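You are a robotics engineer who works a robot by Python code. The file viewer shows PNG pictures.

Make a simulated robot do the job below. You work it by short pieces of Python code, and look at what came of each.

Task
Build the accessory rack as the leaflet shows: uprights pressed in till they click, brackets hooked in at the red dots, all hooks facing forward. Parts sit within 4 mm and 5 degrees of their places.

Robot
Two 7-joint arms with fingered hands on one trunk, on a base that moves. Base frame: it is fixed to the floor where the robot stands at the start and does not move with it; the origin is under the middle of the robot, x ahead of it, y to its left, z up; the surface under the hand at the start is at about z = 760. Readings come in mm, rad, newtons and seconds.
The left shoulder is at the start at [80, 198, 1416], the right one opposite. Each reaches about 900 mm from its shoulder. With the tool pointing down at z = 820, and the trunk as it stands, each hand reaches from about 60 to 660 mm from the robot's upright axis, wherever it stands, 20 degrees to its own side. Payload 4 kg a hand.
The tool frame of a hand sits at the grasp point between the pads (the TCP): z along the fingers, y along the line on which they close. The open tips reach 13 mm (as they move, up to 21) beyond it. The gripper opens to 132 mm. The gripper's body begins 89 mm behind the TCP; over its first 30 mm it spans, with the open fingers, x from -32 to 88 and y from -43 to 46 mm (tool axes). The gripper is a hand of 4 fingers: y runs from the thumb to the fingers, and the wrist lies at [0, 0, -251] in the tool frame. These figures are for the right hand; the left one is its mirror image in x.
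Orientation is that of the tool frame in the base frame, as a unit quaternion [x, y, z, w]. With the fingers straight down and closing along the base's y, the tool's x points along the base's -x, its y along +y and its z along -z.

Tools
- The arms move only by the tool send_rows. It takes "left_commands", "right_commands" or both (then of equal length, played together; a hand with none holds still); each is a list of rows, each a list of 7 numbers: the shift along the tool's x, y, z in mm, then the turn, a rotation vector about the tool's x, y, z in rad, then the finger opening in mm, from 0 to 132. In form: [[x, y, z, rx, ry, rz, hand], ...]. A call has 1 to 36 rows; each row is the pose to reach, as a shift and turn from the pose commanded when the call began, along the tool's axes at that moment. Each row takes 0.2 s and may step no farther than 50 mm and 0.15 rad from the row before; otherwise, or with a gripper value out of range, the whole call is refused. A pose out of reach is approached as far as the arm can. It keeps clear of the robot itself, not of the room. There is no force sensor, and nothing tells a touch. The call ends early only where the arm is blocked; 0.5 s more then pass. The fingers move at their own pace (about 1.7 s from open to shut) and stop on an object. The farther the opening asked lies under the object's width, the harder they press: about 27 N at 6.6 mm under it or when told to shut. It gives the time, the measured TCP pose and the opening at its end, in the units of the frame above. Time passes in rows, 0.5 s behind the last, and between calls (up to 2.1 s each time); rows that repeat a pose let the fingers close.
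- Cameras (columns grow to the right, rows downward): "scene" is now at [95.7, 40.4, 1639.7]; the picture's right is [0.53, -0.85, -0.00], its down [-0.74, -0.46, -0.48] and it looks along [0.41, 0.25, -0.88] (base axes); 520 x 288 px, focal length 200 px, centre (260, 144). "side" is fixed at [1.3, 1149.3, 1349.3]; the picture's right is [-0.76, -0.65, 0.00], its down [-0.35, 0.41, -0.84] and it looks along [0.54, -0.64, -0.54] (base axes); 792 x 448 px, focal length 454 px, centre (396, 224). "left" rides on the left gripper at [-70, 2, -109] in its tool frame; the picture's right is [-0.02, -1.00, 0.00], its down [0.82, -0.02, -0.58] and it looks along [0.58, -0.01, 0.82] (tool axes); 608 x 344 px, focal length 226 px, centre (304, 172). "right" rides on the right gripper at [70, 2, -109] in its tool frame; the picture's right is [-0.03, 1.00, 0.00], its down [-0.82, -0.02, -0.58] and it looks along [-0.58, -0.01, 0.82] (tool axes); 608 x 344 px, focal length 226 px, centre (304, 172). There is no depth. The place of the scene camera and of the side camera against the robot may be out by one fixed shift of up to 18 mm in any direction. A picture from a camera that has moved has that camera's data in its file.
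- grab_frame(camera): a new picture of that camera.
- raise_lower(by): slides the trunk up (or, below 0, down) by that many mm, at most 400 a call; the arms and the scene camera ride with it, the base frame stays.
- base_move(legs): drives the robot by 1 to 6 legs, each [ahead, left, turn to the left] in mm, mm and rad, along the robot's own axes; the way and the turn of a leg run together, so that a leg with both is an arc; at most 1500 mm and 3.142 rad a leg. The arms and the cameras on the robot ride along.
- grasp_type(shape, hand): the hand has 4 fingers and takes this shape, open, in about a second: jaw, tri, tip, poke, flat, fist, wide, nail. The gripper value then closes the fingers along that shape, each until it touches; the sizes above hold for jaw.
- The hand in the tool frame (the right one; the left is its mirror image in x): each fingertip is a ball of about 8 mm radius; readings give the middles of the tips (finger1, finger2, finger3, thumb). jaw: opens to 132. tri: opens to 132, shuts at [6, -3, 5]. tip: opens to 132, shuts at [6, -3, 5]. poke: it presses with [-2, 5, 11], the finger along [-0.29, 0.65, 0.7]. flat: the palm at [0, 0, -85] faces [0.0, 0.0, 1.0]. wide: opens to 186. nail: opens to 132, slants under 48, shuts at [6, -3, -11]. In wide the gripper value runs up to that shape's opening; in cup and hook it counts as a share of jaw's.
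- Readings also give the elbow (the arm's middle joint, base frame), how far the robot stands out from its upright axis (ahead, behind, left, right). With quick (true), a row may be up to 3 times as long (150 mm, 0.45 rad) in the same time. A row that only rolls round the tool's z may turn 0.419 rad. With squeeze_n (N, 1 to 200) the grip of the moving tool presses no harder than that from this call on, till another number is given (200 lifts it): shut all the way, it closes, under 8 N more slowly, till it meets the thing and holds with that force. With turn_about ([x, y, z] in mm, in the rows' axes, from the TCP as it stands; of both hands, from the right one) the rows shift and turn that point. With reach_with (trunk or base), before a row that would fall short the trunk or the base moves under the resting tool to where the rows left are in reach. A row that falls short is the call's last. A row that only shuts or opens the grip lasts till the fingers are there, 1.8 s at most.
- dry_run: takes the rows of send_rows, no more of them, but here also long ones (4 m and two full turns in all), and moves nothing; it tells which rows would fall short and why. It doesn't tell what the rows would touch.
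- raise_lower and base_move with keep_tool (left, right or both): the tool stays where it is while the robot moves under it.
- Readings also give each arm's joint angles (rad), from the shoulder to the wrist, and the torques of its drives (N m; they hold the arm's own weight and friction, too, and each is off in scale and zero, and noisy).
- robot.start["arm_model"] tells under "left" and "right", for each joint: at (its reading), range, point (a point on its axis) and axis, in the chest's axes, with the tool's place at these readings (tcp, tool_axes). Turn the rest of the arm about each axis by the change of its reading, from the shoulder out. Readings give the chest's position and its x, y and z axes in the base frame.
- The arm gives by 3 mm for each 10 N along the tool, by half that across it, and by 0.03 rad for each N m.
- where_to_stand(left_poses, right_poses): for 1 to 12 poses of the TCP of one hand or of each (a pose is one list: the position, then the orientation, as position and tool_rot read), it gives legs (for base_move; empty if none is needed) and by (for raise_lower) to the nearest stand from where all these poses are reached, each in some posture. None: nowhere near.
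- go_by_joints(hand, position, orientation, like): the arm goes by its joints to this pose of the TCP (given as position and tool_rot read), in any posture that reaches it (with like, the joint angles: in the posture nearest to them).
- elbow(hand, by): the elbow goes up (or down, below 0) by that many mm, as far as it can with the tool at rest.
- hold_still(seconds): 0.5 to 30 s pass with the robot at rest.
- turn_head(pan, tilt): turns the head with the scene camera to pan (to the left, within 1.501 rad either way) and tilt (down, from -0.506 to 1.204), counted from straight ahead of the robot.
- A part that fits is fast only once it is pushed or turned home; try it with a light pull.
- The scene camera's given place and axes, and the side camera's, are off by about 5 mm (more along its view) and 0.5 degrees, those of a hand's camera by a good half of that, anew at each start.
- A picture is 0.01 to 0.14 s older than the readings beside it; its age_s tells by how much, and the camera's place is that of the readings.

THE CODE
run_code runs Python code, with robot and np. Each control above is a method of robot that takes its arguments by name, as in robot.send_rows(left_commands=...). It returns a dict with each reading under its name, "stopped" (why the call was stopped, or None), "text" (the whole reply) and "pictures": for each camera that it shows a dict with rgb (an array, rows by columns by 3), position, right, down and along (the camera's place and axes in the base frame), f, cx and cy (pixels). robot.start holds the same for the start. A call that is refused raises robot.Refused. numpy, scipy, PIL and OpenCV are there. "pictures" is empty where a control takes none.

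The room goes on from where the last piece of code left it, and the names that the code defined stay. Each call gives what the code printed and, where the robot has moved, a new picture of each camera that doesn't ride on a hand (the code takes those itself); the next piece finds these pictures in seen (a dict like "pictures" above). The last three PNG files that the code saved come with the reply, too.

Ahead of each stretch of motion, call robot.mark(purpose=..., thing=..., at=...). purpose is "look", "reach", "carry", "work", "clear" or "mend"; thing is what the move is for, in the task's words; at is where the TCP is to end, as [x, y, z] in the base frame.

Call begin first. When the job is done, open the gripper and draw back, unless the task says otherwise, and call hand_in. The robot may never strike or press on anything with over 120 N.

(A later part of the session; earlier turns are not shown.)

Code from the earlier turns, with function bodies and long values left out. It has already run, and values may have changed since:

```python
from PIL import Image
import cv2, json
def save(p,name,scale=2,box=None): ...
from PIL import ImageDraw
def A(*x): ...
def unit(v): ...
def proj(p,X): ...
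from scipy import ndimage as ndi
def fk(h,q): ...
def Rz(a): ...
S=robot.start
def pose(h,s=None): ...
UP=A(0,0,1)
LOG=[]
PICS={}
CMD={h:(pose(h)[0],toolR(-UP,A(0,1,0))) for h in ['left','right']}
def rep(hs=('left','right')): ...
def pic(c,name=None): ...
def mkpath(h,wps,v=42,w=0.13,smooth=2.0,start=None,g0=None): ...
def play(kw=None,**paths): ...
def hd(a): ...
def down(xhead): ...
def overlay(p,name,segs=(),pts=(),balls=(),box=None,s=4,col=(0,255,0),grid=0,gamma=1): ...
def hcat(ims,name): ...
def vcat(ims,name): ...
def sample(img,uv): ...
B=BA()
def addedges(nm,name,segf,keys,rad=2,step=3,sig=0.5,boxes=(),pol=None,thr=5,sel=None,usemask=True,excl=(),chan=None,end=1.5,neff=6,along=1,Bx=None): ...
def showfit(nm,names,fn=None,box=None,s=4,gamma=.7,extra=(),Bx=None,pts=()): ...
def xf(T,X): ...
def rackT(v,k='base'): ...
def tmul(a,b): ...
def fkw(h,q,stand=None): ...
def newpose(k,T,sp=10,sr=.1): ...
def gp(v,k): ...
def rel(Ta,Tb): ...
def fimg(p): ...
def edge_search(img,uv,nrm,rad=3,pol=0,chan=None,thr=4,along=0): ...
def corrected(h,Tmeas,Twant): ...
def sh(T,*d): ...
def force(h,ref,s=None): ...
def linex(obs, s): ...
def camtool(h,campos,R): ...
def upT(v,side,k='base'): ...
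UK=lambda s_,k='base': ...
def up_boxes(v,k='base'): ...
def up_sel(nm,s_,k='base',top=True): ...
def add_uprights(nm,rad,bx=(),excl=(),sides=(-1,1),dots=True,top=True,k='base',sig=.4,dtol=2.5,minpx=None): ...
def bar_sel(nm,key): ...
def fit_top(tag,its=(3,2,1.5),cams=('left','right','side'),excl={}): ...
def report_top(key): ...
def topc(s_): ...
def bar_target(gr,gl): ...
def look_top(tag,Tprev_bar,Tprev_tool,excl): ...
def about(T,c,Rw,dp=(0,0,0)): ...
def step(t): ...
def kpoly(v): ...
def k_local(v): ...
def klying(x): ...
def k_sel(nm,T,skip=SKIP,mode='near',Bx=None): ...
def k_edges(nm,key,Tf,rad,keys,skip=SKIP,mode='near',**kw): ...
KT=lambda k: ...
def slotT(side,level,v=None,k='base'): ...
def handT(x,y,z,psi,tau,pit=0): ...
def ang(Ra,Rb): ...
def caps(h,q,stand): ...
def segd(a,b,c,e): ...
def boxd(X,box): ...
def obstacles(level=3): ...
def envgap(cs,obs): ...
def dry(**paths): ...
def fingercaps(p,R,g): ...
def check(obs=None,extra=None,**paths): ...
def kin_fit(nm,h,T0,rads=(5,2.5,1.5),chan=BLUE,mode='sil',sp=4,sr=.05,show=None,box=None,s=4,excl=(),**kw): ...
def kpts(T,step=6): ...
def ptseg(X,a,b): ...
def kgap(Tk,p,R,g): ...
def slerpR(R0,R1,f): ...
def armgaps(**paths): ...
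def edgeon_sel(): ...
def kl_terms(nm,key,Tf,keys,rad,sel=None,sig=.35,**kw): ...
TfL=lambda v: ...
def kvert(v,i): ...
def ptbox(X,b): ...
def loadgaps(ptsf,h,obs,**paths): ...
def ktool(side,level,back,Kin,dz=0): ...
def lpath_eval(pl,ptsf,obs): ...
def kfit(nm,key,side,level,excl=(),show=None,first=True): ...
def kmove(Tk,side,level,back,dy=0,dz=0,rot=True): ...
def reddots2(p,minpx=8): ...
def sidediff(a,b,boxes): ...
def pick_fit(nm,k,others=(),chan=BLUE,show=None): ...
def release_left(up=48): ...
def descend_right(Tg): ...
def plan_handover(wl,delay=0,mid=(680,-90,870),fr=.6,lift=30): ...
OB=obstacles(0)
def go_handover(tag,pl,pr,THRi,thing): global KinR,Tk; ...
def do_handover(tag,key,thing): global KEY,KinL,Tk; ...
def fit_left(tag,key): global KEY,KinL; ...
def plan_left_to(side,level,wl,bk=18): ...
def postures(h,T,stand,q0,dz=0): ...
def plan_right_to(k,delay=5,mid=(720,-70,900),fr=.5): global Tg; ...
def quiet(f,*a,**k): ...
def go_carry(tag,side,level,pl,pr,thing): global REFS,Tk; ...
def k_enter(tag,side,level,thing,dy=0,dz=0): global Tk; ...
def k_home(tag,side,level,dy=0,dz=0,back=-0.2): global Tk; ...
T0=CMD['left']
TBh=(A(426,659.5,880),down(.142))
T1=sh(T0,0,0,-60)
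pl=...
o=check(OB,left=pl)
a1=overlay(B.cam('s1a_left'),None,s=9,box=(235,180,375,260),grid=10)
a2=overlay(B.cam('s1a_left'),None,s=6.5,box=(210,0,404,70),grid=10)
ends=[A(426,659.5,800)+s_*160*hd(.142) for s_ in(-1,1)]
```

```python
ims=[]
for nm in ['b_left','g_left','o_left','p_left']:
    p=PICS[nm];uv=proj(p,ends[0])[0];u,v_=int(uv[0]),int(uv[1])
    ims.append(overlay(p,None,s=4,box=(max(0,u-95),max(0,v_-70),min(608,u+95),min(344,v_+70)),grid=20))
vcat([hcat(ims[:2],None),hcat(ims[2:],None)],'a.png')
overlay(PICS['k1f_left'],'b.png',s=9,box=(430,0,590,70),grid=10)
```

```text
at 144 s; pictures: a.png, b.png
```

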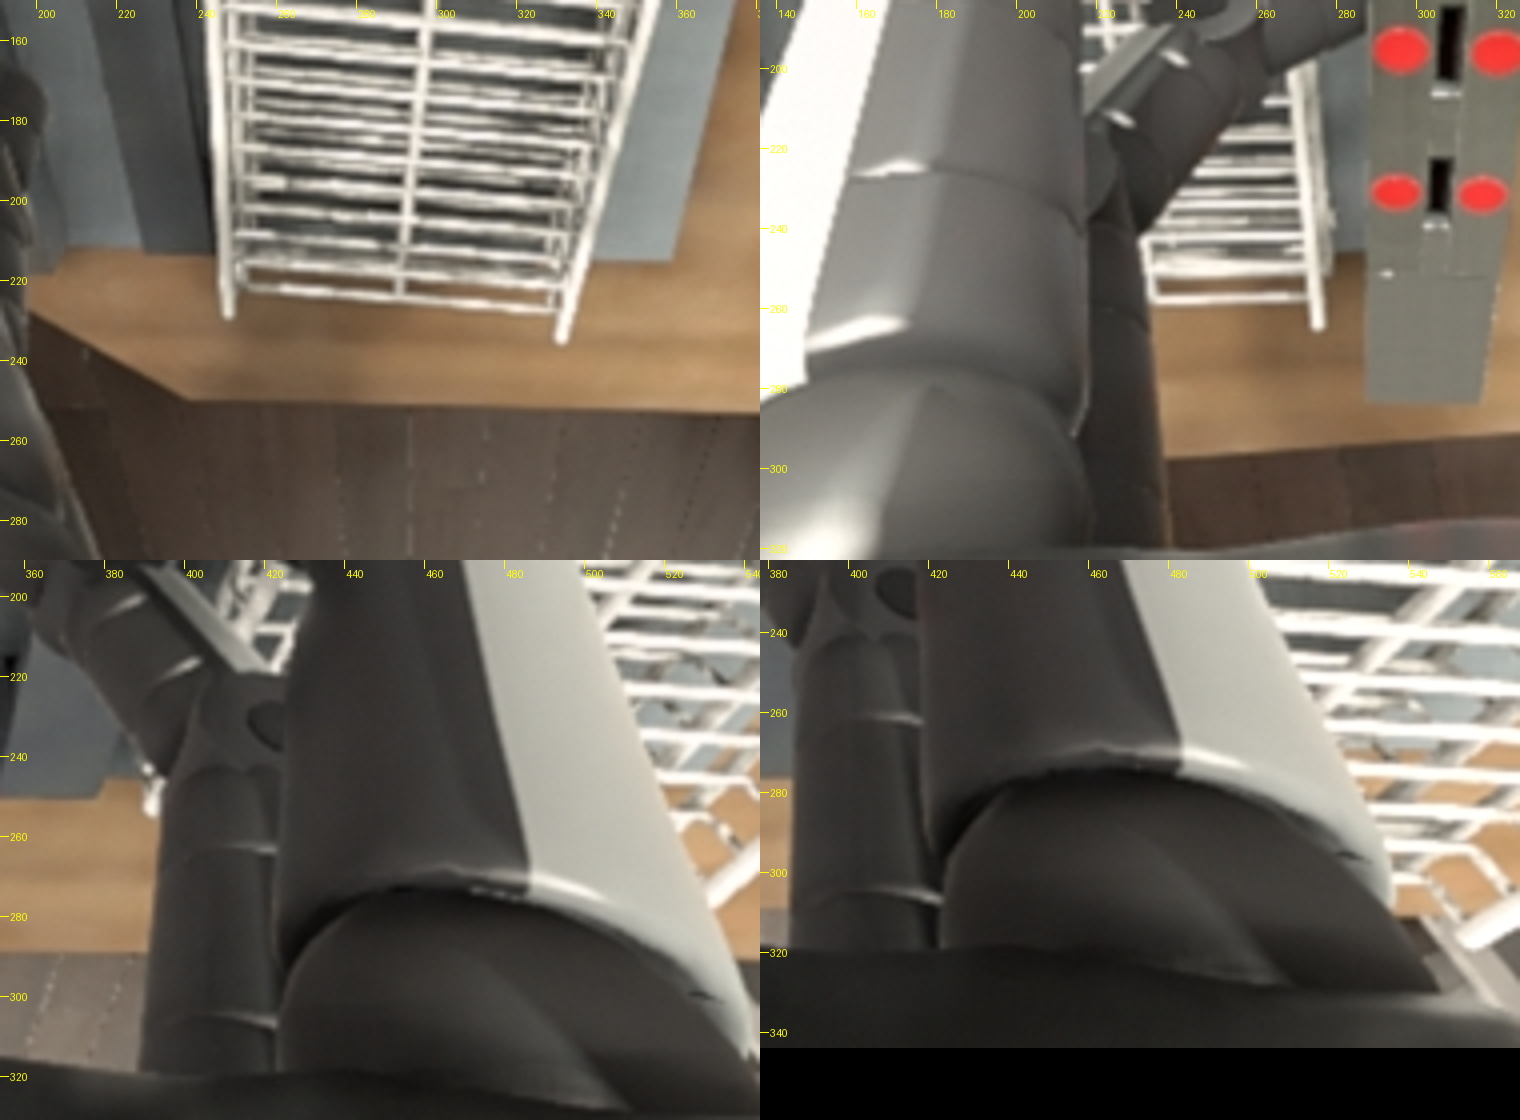

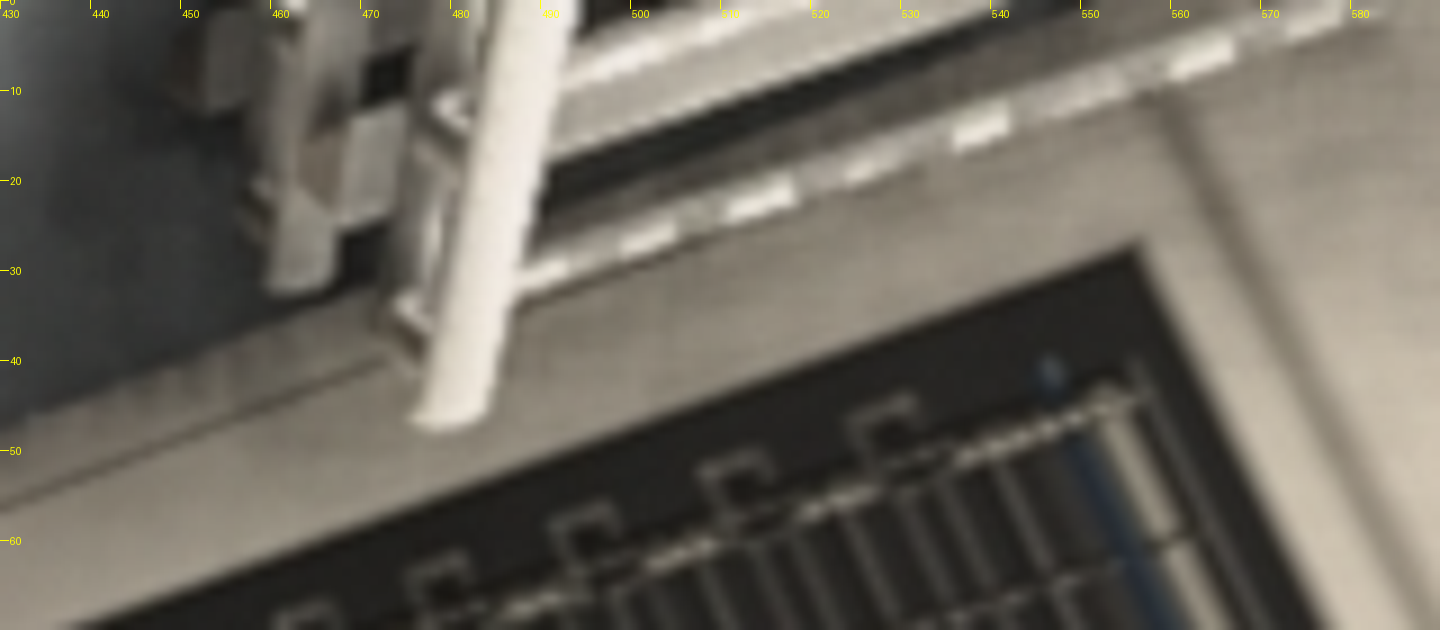

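```python
def linefit_edge(p,a,b,rad=3):
    ts=np.linspace(.08,.92,40);uv=A(*a)+(A(*b)-A(*a))*ts[:,None];tg=unit(A(*b)-A(*a));n=np.tile(A(-tg[1],tg[0]),(40,1))
    o,st=edge_search(fimg(p),uv,n,rad,0,None,8,1);k=~np.isnan(o);X=uv[k]+o[k,None]*n[k]
    for _ in range(2):
        c=X.mean(0);vv=np.linalg.svd(X-c)[2];e=(X-c)@vv[1];X=X[abs(e)<max(.3,2*e.std())]
    return np.r_[vv[1],-vv[1]@c]
def quad(p,C,rad=3):
    Ls=[linefit_edge(p,C[i],C[(i+1)%4],rad) for i in range(4)];o=[]
    for i in range(4): x=np.cross(Ls[i-1],Ls[i]);o.append(x[:2]/x[2])
    return np.array(o)
C0=[(380+180/6,480/6),(380+1060/6,162/6),(380+1258/6,568/6),(380+293/6,832/6)]
Q=quad(PICS['k1f_left'],C0);print(Q)
# corners: front-right, front-left, back-left, back-right (leaflet is upside-down in the picture)
K=B.v.get('plate');print([k for k in B.v if not k.startswith('d_')])
def rectify(p,Q,s=4):
    W,Hh=358,197;dst=np.float32([[W,Hh],[0,Hh],[0,0],[W,0]])*s+20*s
    Hm=cv2.getPerspectiveTransform(np.float32(Q-.5),dst-.5)
    return cv2.warpPerspective((np.asarray(p['rgb'])/255.).astype(np.float32)**2.2,Hm,((W+40)*s,(Hh+40)*s),flags=cv2.INTER_LANCZOS4)
acc=[rectify(PICS['k1f_left'],Q)]
for nm in ['k1g_left','k1h_left','k1i_left','k1j_left','k2b_left']:
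    # move the corners with the camera (leaflet plane from two pictures is not needed: search widely)
    p=PICS[nm];g=cv2.cvtColor(np.asarray(p['rgb']).astype(np.uint8),cv2.COLOR_RGB2GRAY)
    m=(g<70).astype(np.uint8);m[:,:385]=0;m=cv2.morphologyEx(m,cv2.MORPH_CLOSE,np.ones((3,3)));m=ndi.binary_fill_holes(m);m=ndi.binary_opening(m,iterations=3)
    lab,n=ndi.label(m);i=lab[85,500]
    if i==0: print(nm,'none');continue
    cnt=cv2.findContours((lab==i).astype(np.uint8),cv2.RETR_EXTERNAL,cv2.CHAIN_APPROX_NONE)[0][0];ap=cv2.approxPolyDP(cv2.convexHull(cnt),8,True)[:,0]+.5
    if len(ap)!=4: print(nm,len(ap));continue
    ap=np.array([ap[np.argmin(np.linalg.norm(ap-ap.mean(0)-(c-Q.mean(0)),axis=1))] for c in Q]);Qn=quad(p,ap,4);print(nm,Qn.round(1).tolist());acc.append(rectify(p,Qn))
M_=np.clip(np.mean(acc,0),0,1)**(1/2.2);M_=np.clip((M_-.08)/.45,0,1)
im=Image.fromarray((M_*255).astype(np.uint8));dr=ImageDraw.Draw(im)
for x in range(-160,161,20): dr.line([((179+20+x)*4,0),((179+20+x)*4,30)],fill=(255,0,0));dr.text(((179+20+x)*4+2,30),str(-x),fill=(255,0,0))
for y in range(-140,41,20): dr.line([(0,(39+20-y)*4),(30,(39+20-y)*4)],fill=(255,0,0));dr.text((32,(39+20-y)*4-5),str(y),fill=(255,0,0))
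im.save('a.png');ABOVE=M_
```

```text
[[409.269  79.943]
 [556.777  26.495]
 [591.089  95.299]
 [428.418 139.382]]
['m_left', 'm_right', 'tipr', 'm_side', 'm_scene', 'dot', 'U1', 'U2', 'base', 'bdim', 'sock', 'udim', 'trayL', 'Uh', 'Ui', 'Uj', 'Uk', 'Ul', 'Um', 'Un', 'bar0', 'cdim', 'Uq', 'Ur', 'Us', 'bar_u', 'bar_v', 'bar_w', 'dU-1', 'dU+1', 'uoff', 'bar_x', 'bar_y', 'bar_z', 'bar_aa', 'bar_ab', 'bar_ac', 'bar_ad', 'bar_af', 'bar_ag', 'bar_ah', 'bar_ai', 'kdim', 'KfarL', 'KfarM', 'KfarR', 'KnearL', 'KnearM', 'KnearR', 'Kz', 'k1b', 'in_k1b_right', 'in_k1c_right', 'in_k1d_right', 'kl1', 'in_k2b_right', 'in_k2c_right', 'kl2']
k1g_left 5
k1h_left 6
k1i_left 5
k1j_left 5
k2b_left none
at 144 s; pictures: a.png
```

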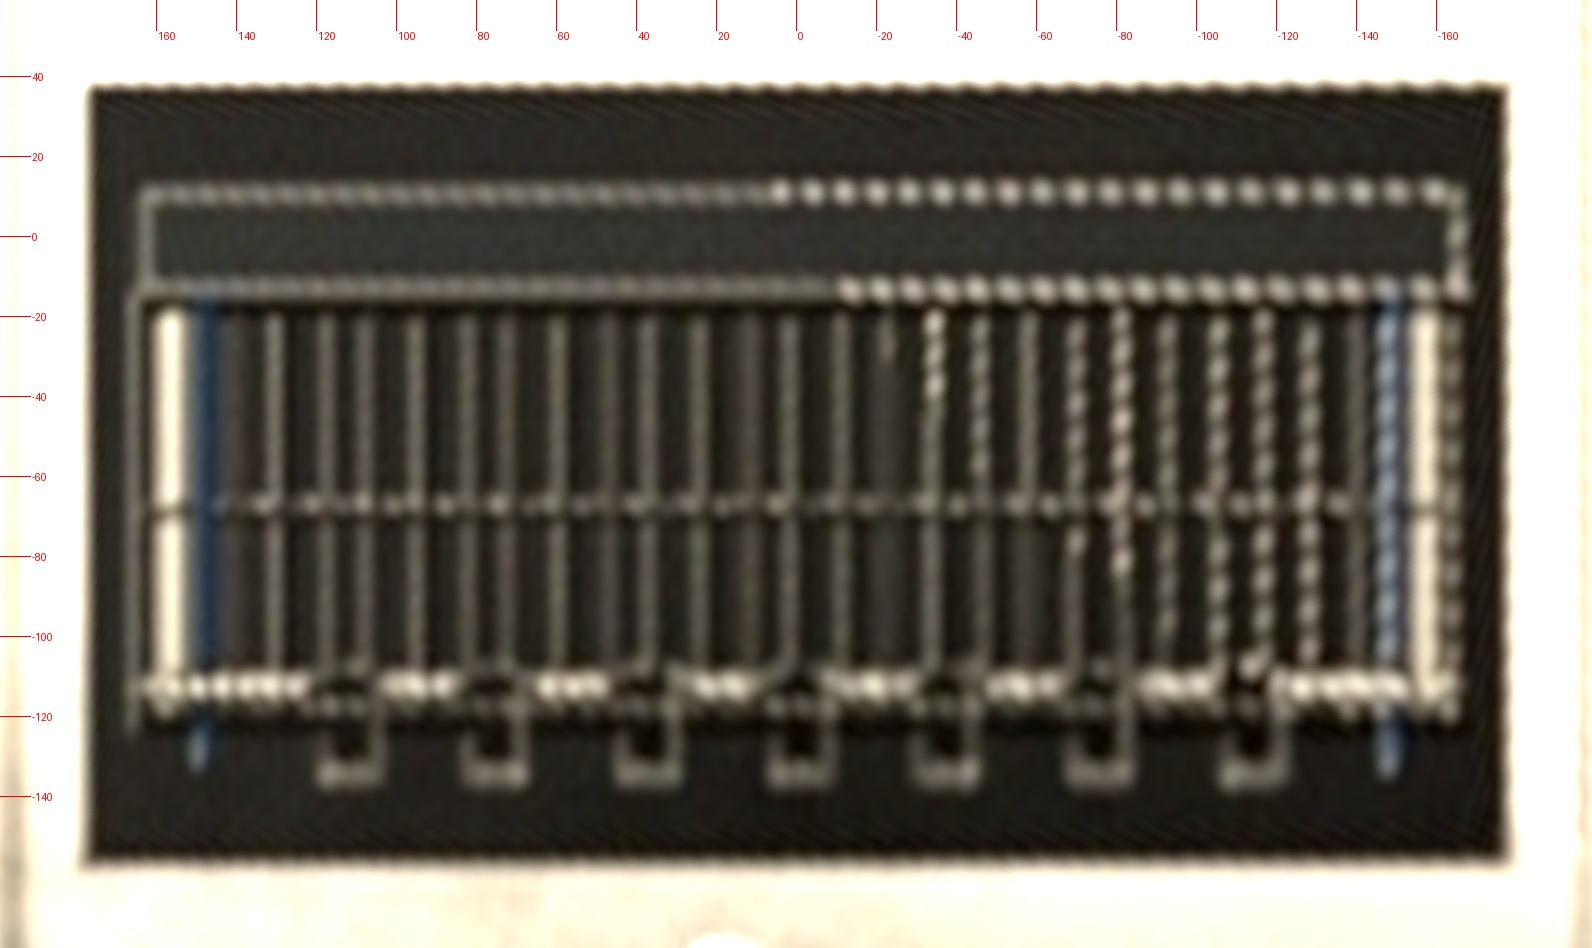

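```python
def ridge_search(img,uv,nrm,rad=3,pol=0,chan=None,thr=4,along=0,hw=2.0):
    ts=np.arange(-rad-hw*2-1,rad+hw*2+1.01,.25);pts=uv[:,None,:]+ts[None,:,None]*nrm[:,None,:];tg=np.c_[-nrm[:,1],nrm[:,0]]
    pr=np.mean([sample(img,pts+k*tg[:,None,:]) for k in np.arange(-along,along+.1,1)],0).mean(2)**(1/2.2)*255
    if pol<0: pr=-pr
    out=np.full(len(uv),np.nan);st=np.zeros(len(uv));w=int(round(hw*4));c=np.where(abs(ts)<=rad)[0]
    for i in range(len(uv)):
        cs=np.r_[0,np.cumsum(pr[i])];mid=(cs[c+w//2+1]-cs[c-w//2])/(2*(w//2)+1);sd=np.maximum(pr[i][c-int(w*1.4)],pr[i][c+int(w*1.4)])
        j=np.argmax(mid-sd)
        if mid[j]-sd[j]<thr or j in(0,len(c)-1): continue
        sl=slice(c[j]-int(w*1.4),c[j]+int(w*1.4)+1);ww=np.clip(pr[i][sl]-(sd[j]+.4*(pr[i][sl].max()-sd[j])),0,None)
        out[i]=(ww*ts[sl]).sum()/ww.sum();st[i]=mid[j]-sd[j]
    return out,st
_es=edge_search
def addridges(nm,name,segf,keys,hw=2.0,**kw):
    global edge_search
    edge_search=lambda *a:ridge_search(*a,hw=hw)
    try: return addedges(nm,name,segf,keys,**kw)
    finally: edge_search=_es
B.add('sdim',[169,53.5,13,11.7,53,-2.5],[4,2,3,.15,3,1.5])  # rim half length, rim half width, rim height over cross wires, pitch, cross wire half length, long wires' height
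def s_local(v):
    L,W,Hr,pt,Wc,zl=v['sdim'];o=[((-L,W,Hr),(L,W,Hr)),((-L,-W,Hr),(L,-W,Hr)),((-L+4,0,zl),(L-4,0,zl))]
    for k in range(-14,15): o.append(((k*pt,-Wc+8,0),(k*pt,Wc-8,0)))
    return np.array(o,float)
newpose('S1',(A(426,659.5,799),Rz(.142)),3,.02);B.sg['S1'][3:5]=.004
TS1=lambda v:gp(v,'S1')
c=B.cam('s1a_left');sg=[tuple(x) for x in xf(TS1(B.v),s_local(B.v))]
overlay(c,'a.png',segs=sg,s=4.2,box=(200,0,420,260),grid=20)
B.usepic('b_left');ims=[overlay(B.cam('b_left'),None,segs=sg,s=4,box=(200,0,420,260),grid=20)]
hcat(ims,'b.png')
overlay(B.cam('k2j_side'),'c.png',segs=sg[:3]+sg[3::4],s=6,box=(285,225,505,360))
```

```text
at 144 s; pictures: a.png, b.png, c.png
```

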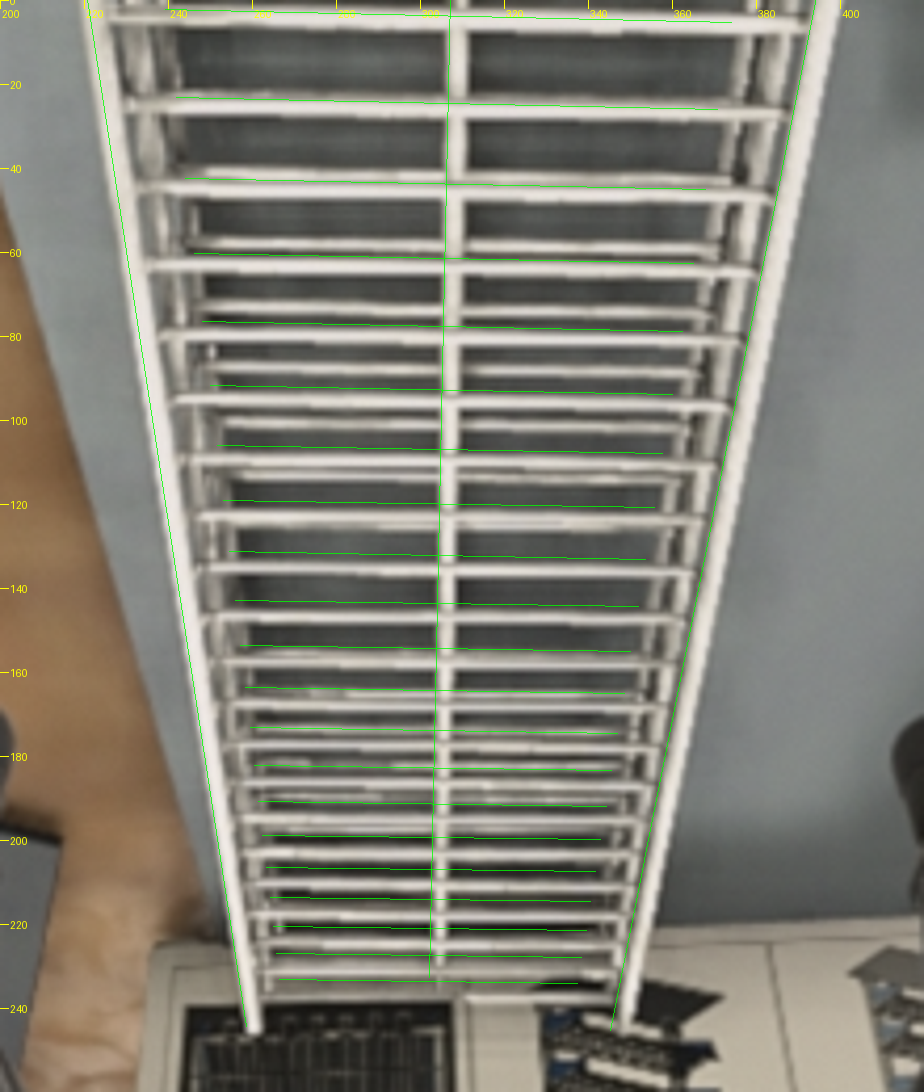

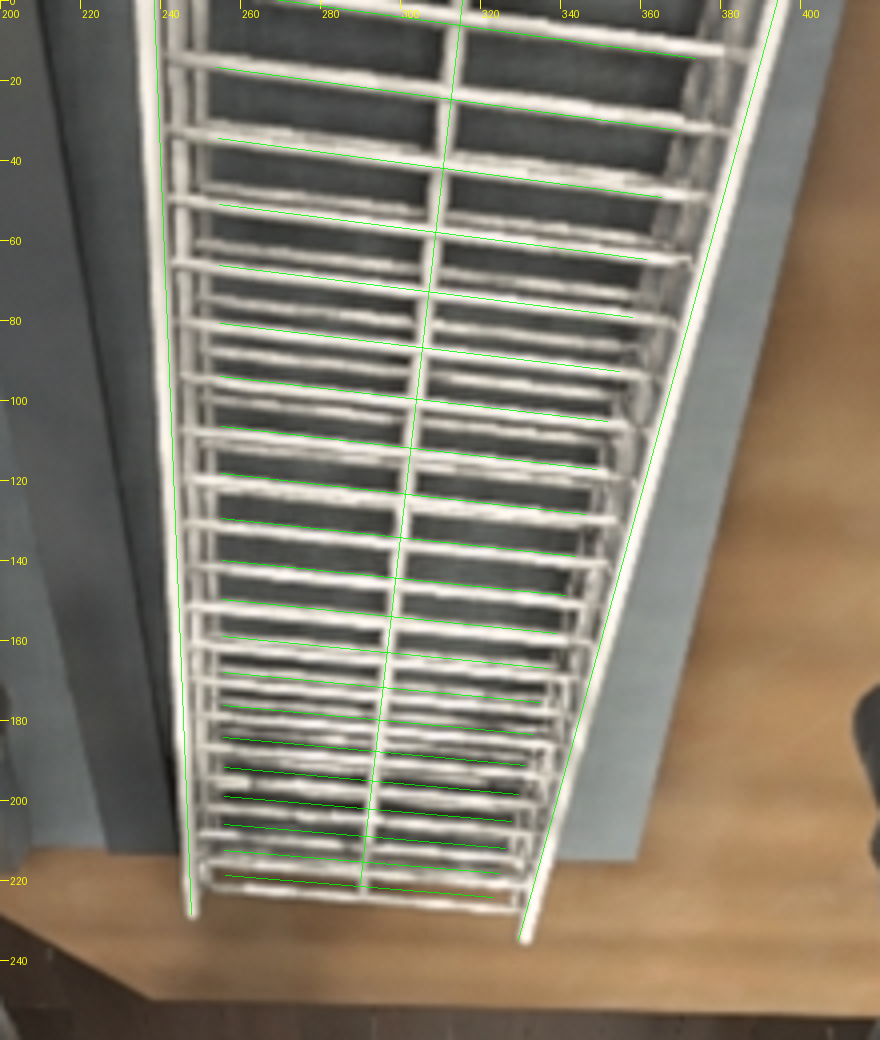

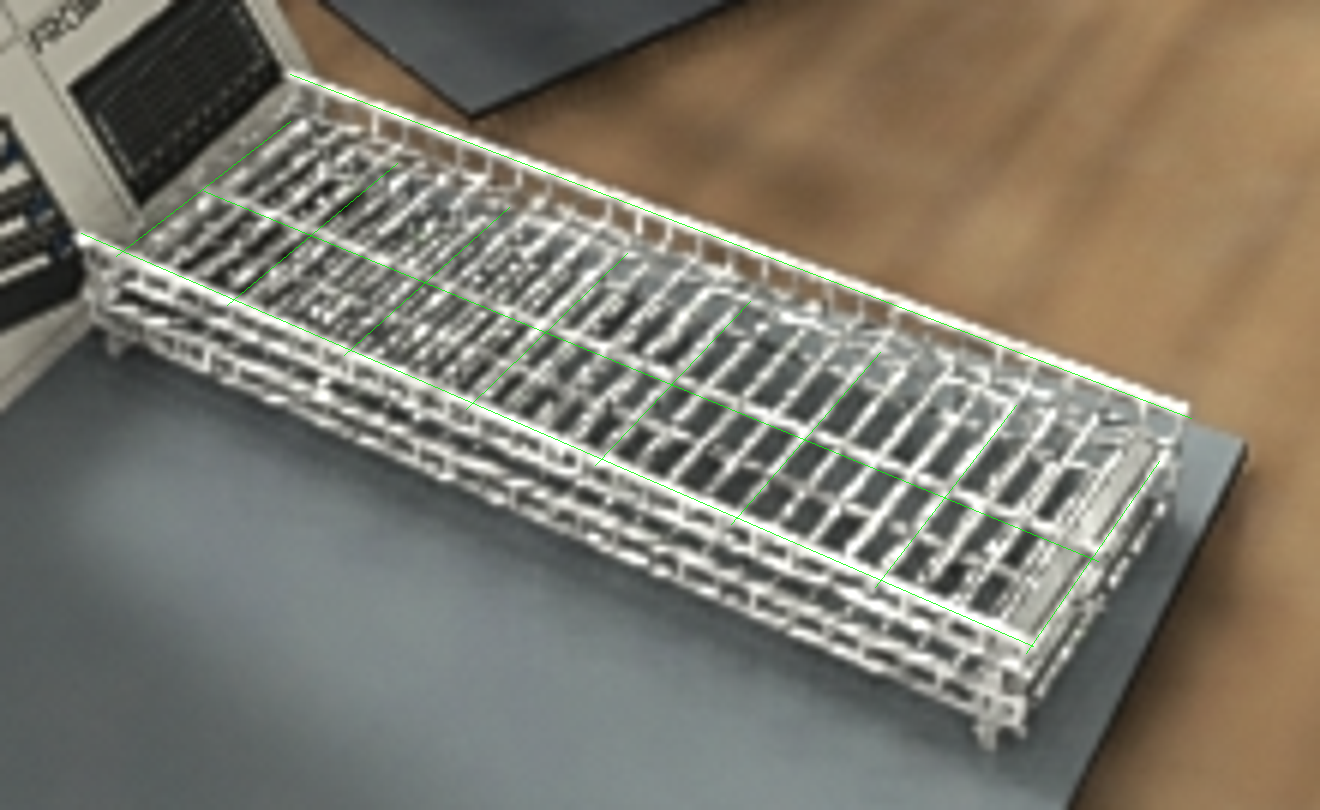

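```python
ys=A(22,108,192,268,340,403,463,521,571,619,665,709,749,786,822,855,886,916,945,972,997)/4.2;xs=200+np.interp(ys*4.2,[22,997],[458,440])/4.2
B.points('s1pts','s1a_left',['S1','sdim'],lambda v:np.array([TS1(v)[1]@A(k*v['sdim'][3],0,0)+TS1(v)[0] for k in range(-6,15)]),np.c_[xs,ys],.5)
def rimend(v,Tf,sx,sy): L,W,Hr=v['sdim'][:3];T=Tf(v);return T[1]@A(sx*L,sy*W,Hr)+T[0]
B.points('s1ends','s1a_left',['S1','sdim'],lambda v:np.array([rimend(v,TS1,1,-1),rimend(v,TS1,1,1)]),[(235+231/9,180+590/9),(235+1023/9,180+590/9)],.7)
B.points('s1endsb','b_left',['S1','sdim'],lambda v:np.array([rimend(v,TS1,-1,1),rimend(v,TS1,-1,-1)]),[(200+192/4,916/4),(200+525/4,941/4)],.7)
fr=['S1','sdim','d_s1a_left','d_b_left']
B.solve(free=fr,verbose=False);B.pr(*fr)
SF=lambda v:xf(TS1(v),s_local(v))
for rad in (2,1.2):
    for nm in('s1a_left','b_left'):
        addridges(nm,'S1r',SF,['S1','sdim'],hw=4,rad=rad,sel=[0,1,2],sig=.4,thr=15,step=4,neff=10)
        addridges(nm,'S1c',SF,['S1','sdim'],hw=2.2,rad=rad,sel=list(range(3,32)),sig=.6,thr=15,step=8,neff=2)
    addridges('k2j_side','S1r',SF,['S1','sdim'],hw=1.6,rad=rad,sel=[0,1,2],sig=.4,thr=15,step=4,neff=10)
    B.solve(free=fr,verbose=False)
print({t[0]:(len(t[2](B.v)),round(float(np.sqrt(np.mean(t[2](B.v)**2))),2)) for t in B.terms if t[0][:2] in('S1','s1')});B.pr(*fr);print(TS1(B.v)[0])
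hcat([showfit(nm,['S1r','S1c'],None,box=(200,0,420,260),s=3.6) for nm in('s1a_left','b_left')],'a.png')
showfit('k2j_side',['S1r'],'b.png',s=6,box=(285,225,505,360))
```

```text
S1 [ 0.9246  1.466   4.429  -0.001   0.0029  0.0099] +- [0.7135 0.4905 1.4214 0.0037 0.0027 0.002 ]
sdim [166.571   53.7356  11.1241  11.8121  53.      -2.5   ] +- [2.822  0.7614 2.111  0.0992 3.     1.5   ]
d_s1a_left [-0.0875 -0.5168 -0.0581 -0.0002 -0.0003  0.0005] +- [0.5687 0.4835 0.5719 0.0017 0.0016 0.0016]
d_b_left [ 0.2283  0.5272 -0.056   0.0007 -0.0012  0.0002] +- [0.2779 0.2259 0.3419 0.0013 0.0014 0.0011]
{'s1pts': (42, 0.48), 's1ends': (4, 0.44), 's1endsb': (4, 0.24), 'S1r@s1a_left': (140, 0.17), 'S1c@s1a_left': (232, 0.19), 'S1r@b_left': (114, 0.22), 'S1c@b_left': (206, 0.21), 'S1r@k2j_side': (119, 0.18)}
S1 [ 0.6662  0.4905  4.4437 -0.0007 -0.0003  0.0073] +- [0.2617 0.1816 0.7317 0.0026 0.0013 0.0011]
sdim [168.8532  54.1128   9.1094  11.7876  53.      -3.2015] +- [0.8687 0.1323 0.766  0.0455 3.     0.7827]
d_s1a_left [-0.2595 -1.4529  0.1834 -0.001  -0.0004 -0.0004] +- [0.4639 0.2366 0.3133 0.0016 0.0015 0.0011]
d_b_left [ 0.3774  0.678  -0.3389  0.0009 -0.0001  0.0009] +- [0.242  0.2149 0.2836 0.0012 0.0012 0.0009]
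[426.666 659.991 803.444]
at 144 s; pictures: a.png, b.png
```

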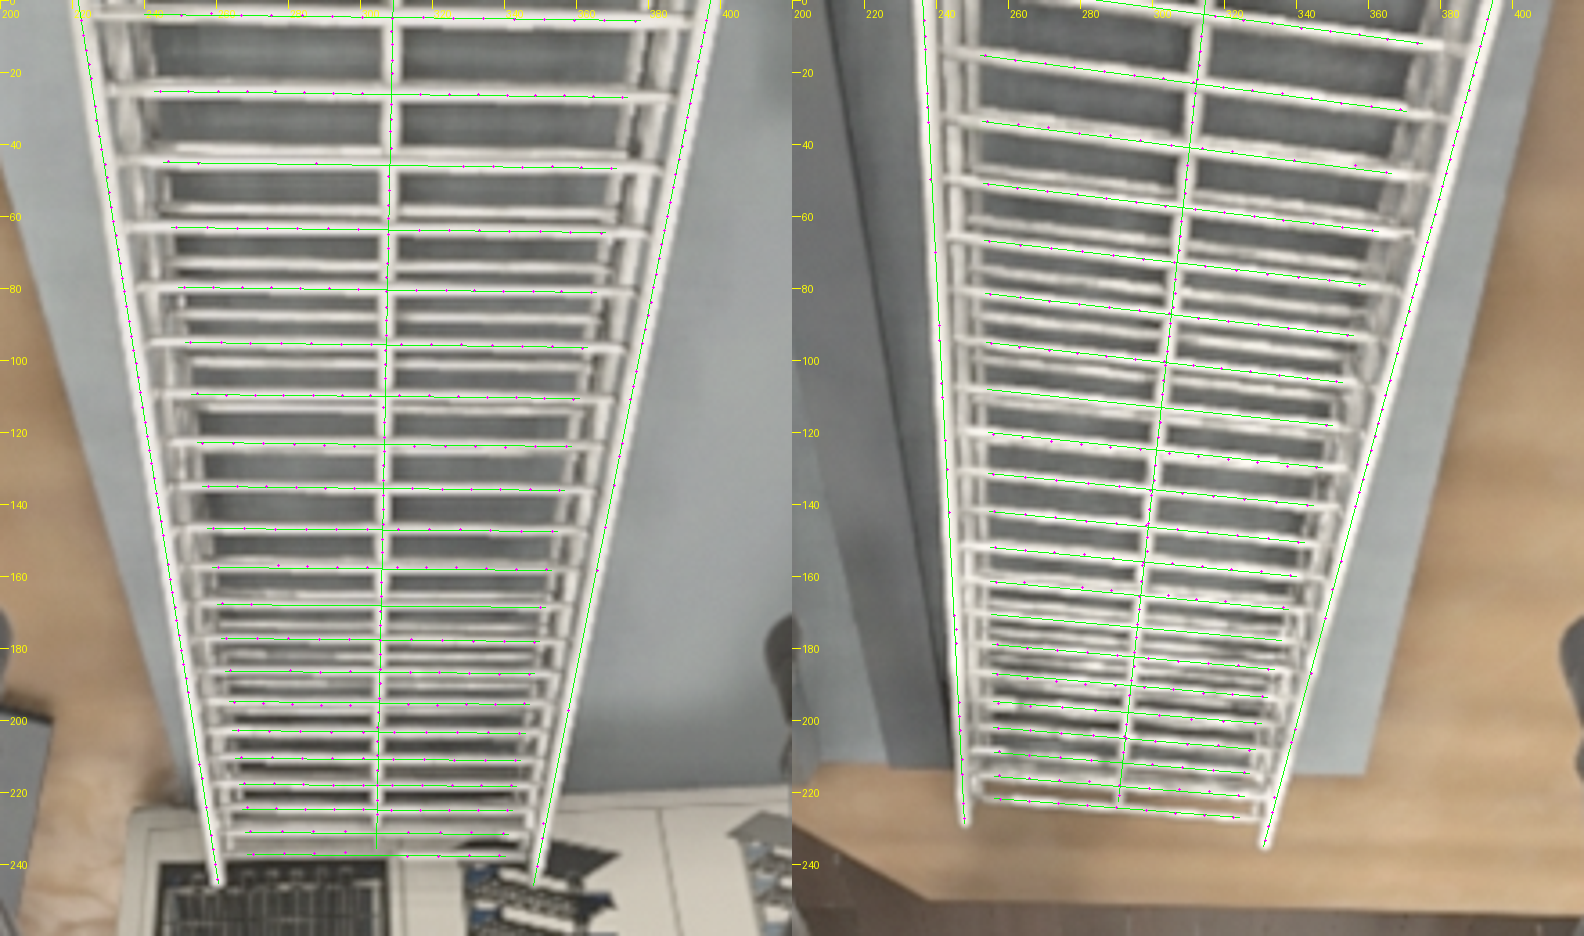

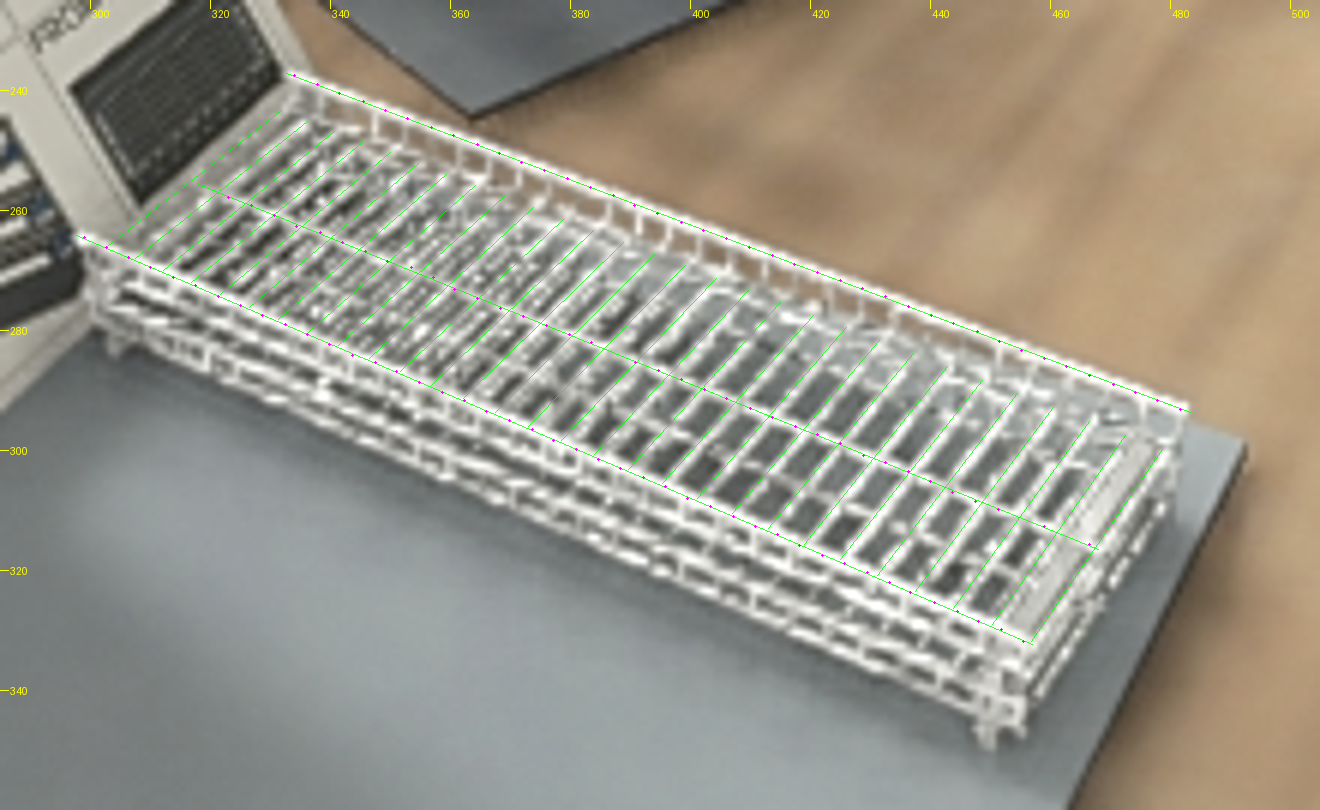

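```python
LinS=(A(0,0,7.5),np.diag([1.,-1,-1]))   # tool in the shelf frame: ball middles 2.5 mm over the cross wires
TSg=corrected('left',B.tool('s1a_left'),tmul(TS1(B.v),LinS));print(rel(CMD['left'],TSg),TSg[0])
REFS=LOG[-1]
pl=mkpath('left',[dict(p=TSg[0]+A(0,0,25),R=TSg[1],v=26),dict(p=TSg[0],v=14)],smooth=1.3)+[(*TSg,132),(*TSg,60)]
o=check(OB,left=pl)
if o['ok']:
    r=play(left=pl,kw=dict(squeeze_n=28));rep(('left',));print(S['left_fingertips'],force('left',REFS))
    for c in('left','side'): pic(c,'s1b_'+c)
    B.usepic('s1b_left');sg=[tuple(x) for x in SF(B.v)]
    overlay(B.cam('s1b_left'),'a.png',segs=sg,s=2.4)
    overlay(B.cam('s1b_side'),'b.png',segs=sg[:2],s=6,box=(285,215,505,360))
```

```text
(array([-0.1 ,  0.56, 68.94]), array([-0.002, -0.003, -0.008])) [425.977 658.929 811.057]
{'arms': (278, 0), 'left': {'col': 97, 'env': 94, 'fing': (146, 2), 'm': 0.92, 'q6': 1.7, 'q': [0.89, 0.2, 0.43, 0.79, 0.52, -1.7, -2.04]}}
dry 7 rows: every row is in reach
left at [425.1 659.4 811. ] off [-0.9  0.5 -0.1] rot off [0.002 0.001 0.   ] w 107.1 q [ 0.89  0.19  0.44  0.79  0.52 -1.7  -2.04]
t 146.7 stand [ 205.5     34.9      0.245 1424.1  ]
[[-18.1, 59.3, 6.7], [18.5, 60.2, 5.6], [17.5, -61.3, 4.6], [-19.1, -62.3, 5.8]] [ 0.2  0.1 -0.1]
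at 147 s; pictures: scene, side, a.png, b.png
```

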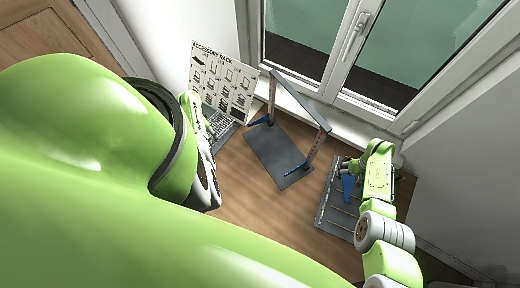

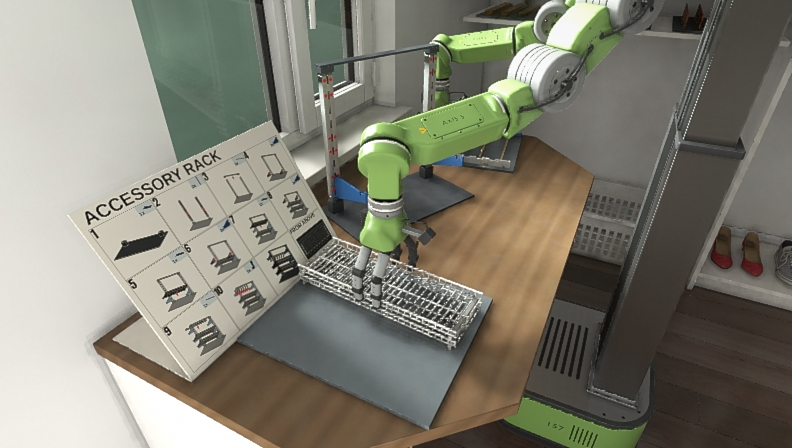

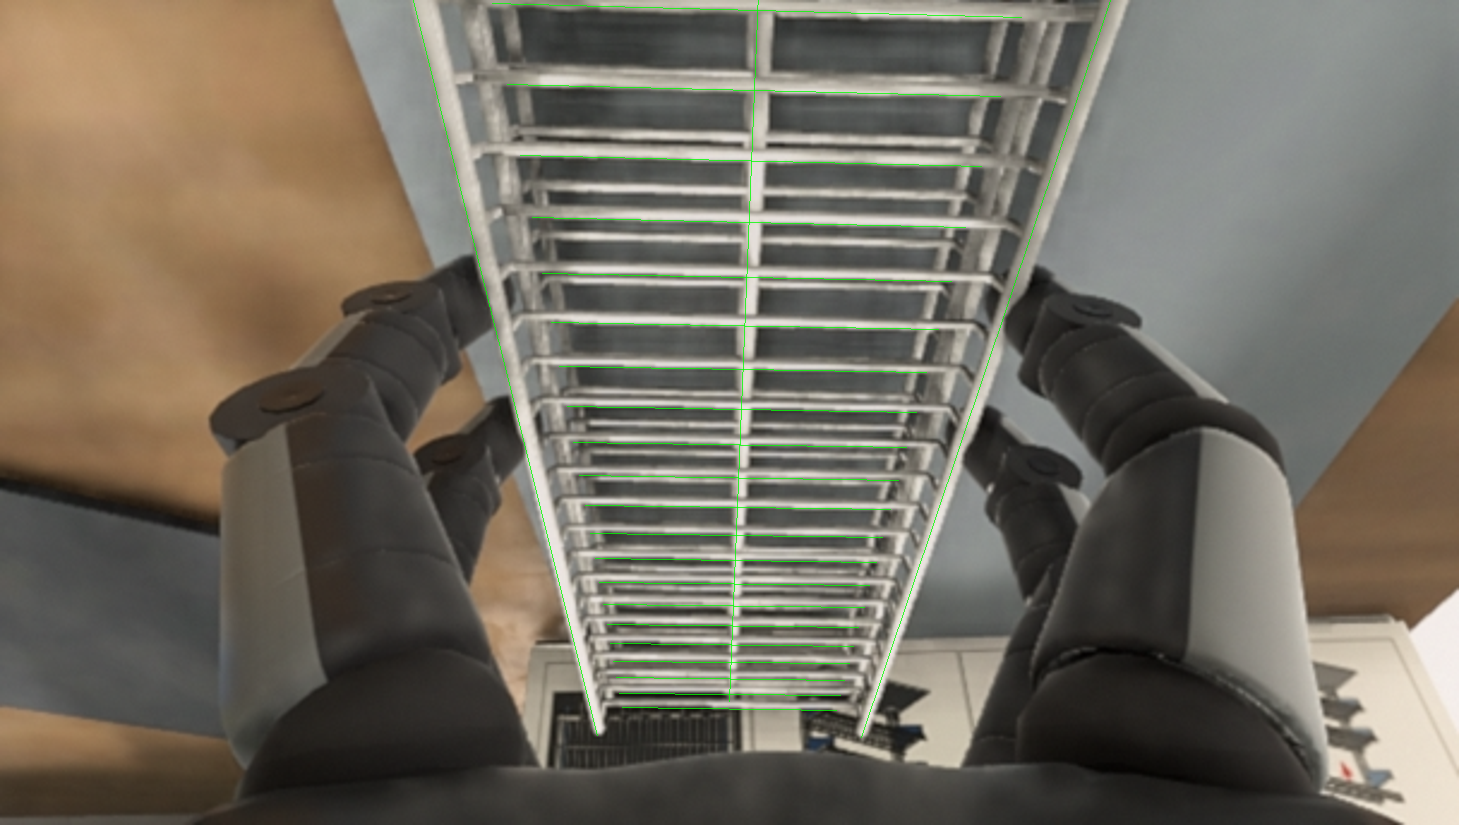

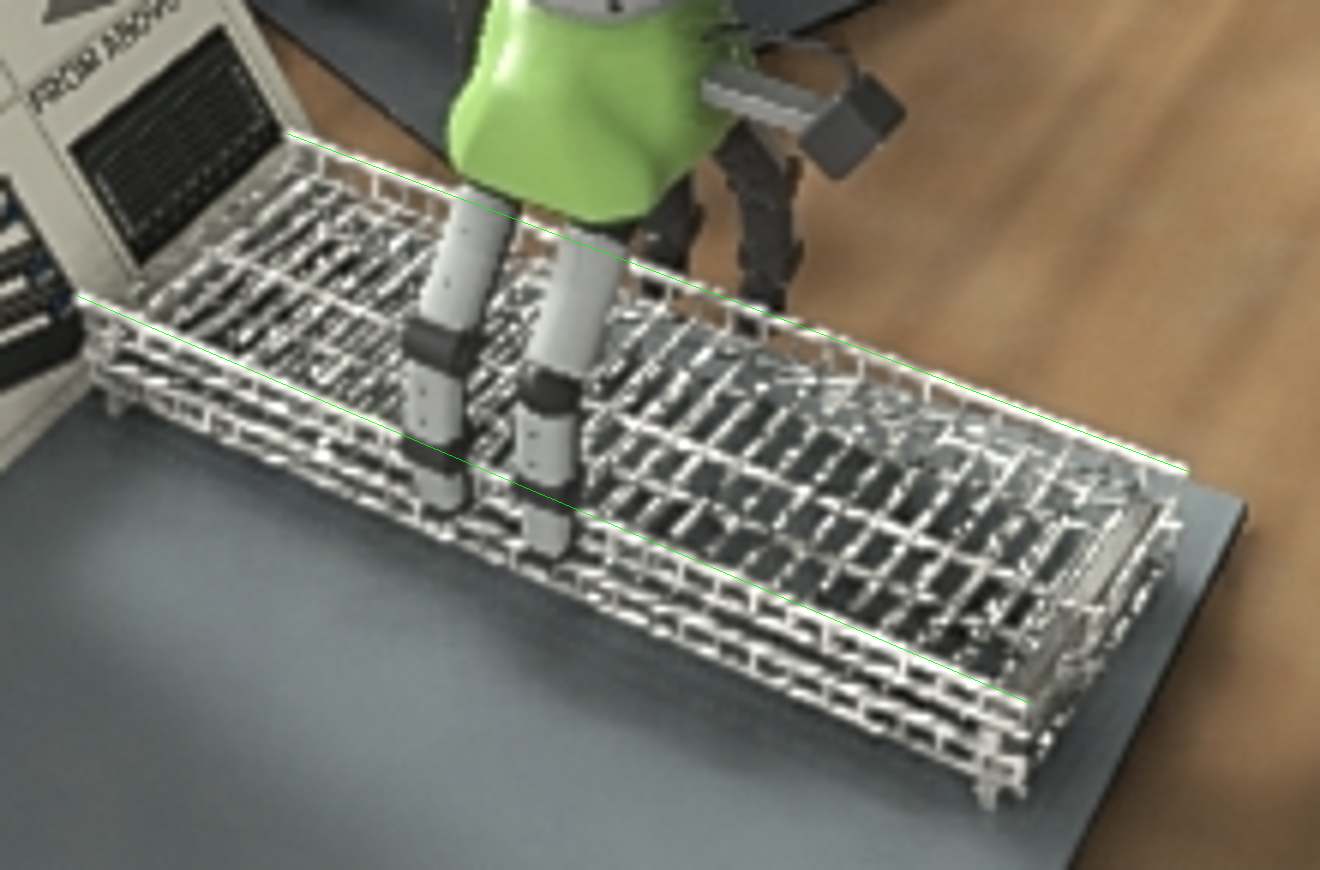

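```python
def armpic(nm,h='left',s=6,half=45):
    p=PICS[nm];st=p['state'];q=A(st[h+'_joint angles']);cp=st['chest position'];stand=(cp[0],cp[1],st['robot x, y, heading'][2],cp[2])
    P0,R0,pts=fkw(h,q,stand);_,_,_,ax=fk(h,q);ax=ax@Rz(stand[2]).T;c=B.cam(nm);u,v_=proj(c,pts[5])[0]
    t,R=pose(h,st);sg=[(t,t-300*R[:,2],(255,0,0)),(pts[5]-50*ax[5],pts[5]+50*ax[5],(0,0,255)),(pts[4],pts[5],(255,255,0))]
    th=np.linspace(0,2*np.pi,25);e1=unit(np.cross(ax[5],UP));e2=np.cross(ax[5],e1)
    for s_ in(-35,35):
        C=pts[5]+s_*ax[5]+40*(np.outer(np.cos(th),e1)+np.outer(np.sin(th),e2));sg+=[(a,b,(255,0,255)) for a,b in zip(C[:-1],C[1:])]
    print(nm,'wrist',pts[5].round(0),'in tool',(R.T@(pts[5]-t)).round(0),'ax6',ax[5].round(2),'p7',(R.T@(pts[6]-t)).round(0))
    return overlay(c,None,segs=sg,s=s,box=(int(u-half),int(v_-35),int(u+half),int(v_+85)))
ims=[armpic(n,s=5.5) for n in('s1b_side','k2j_side','k1j_side')]
hcat(ims,'a.png')
ims=[armpic(n,s=5.5) for n in('s1a_side','s_side','n_side')]
hcat(ims,'b.png')
```

```text
s1b_side wrist [ 427.  659. 1064.] in tool [   1.    1. -253.] ax6 [ 0.5  -0.71  0.5 ] p7 [   1.    1. -183.]
k2j_side wrist [ 517.  242. 1105.] in tool [   0.    2. -253.] ax6 [-0.52 -0.74  0.42] p7 [   1.    2. -183.]
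k1j_side wrist [ 573.  542. 1104.] in tool [   1.    0. -254.] ax6 [ 0.06 -0.8   0.59] p7 [   1.    0. -184.]
s1a_side wrist [ 426.  660. 1132.] in tool [   0.    2. -253.] ax6 [ 0.41 -0.77  0.5 ] p7 [   0.    2. -183.]
s_side wrist [480. 552. 895.] in tool [  -3.    2. -251.] ax6 [-0.5   0.04  0.87] p7 [  -3.    2. -181.]
n_side wrist [421. 257. 890.] in tool [  -1.   -1. -252.] ax6 [-0.4   0.6   0.69] p7 [  -1.   -1. -182.]
at 147 s; pictures: a.png, b.png
```

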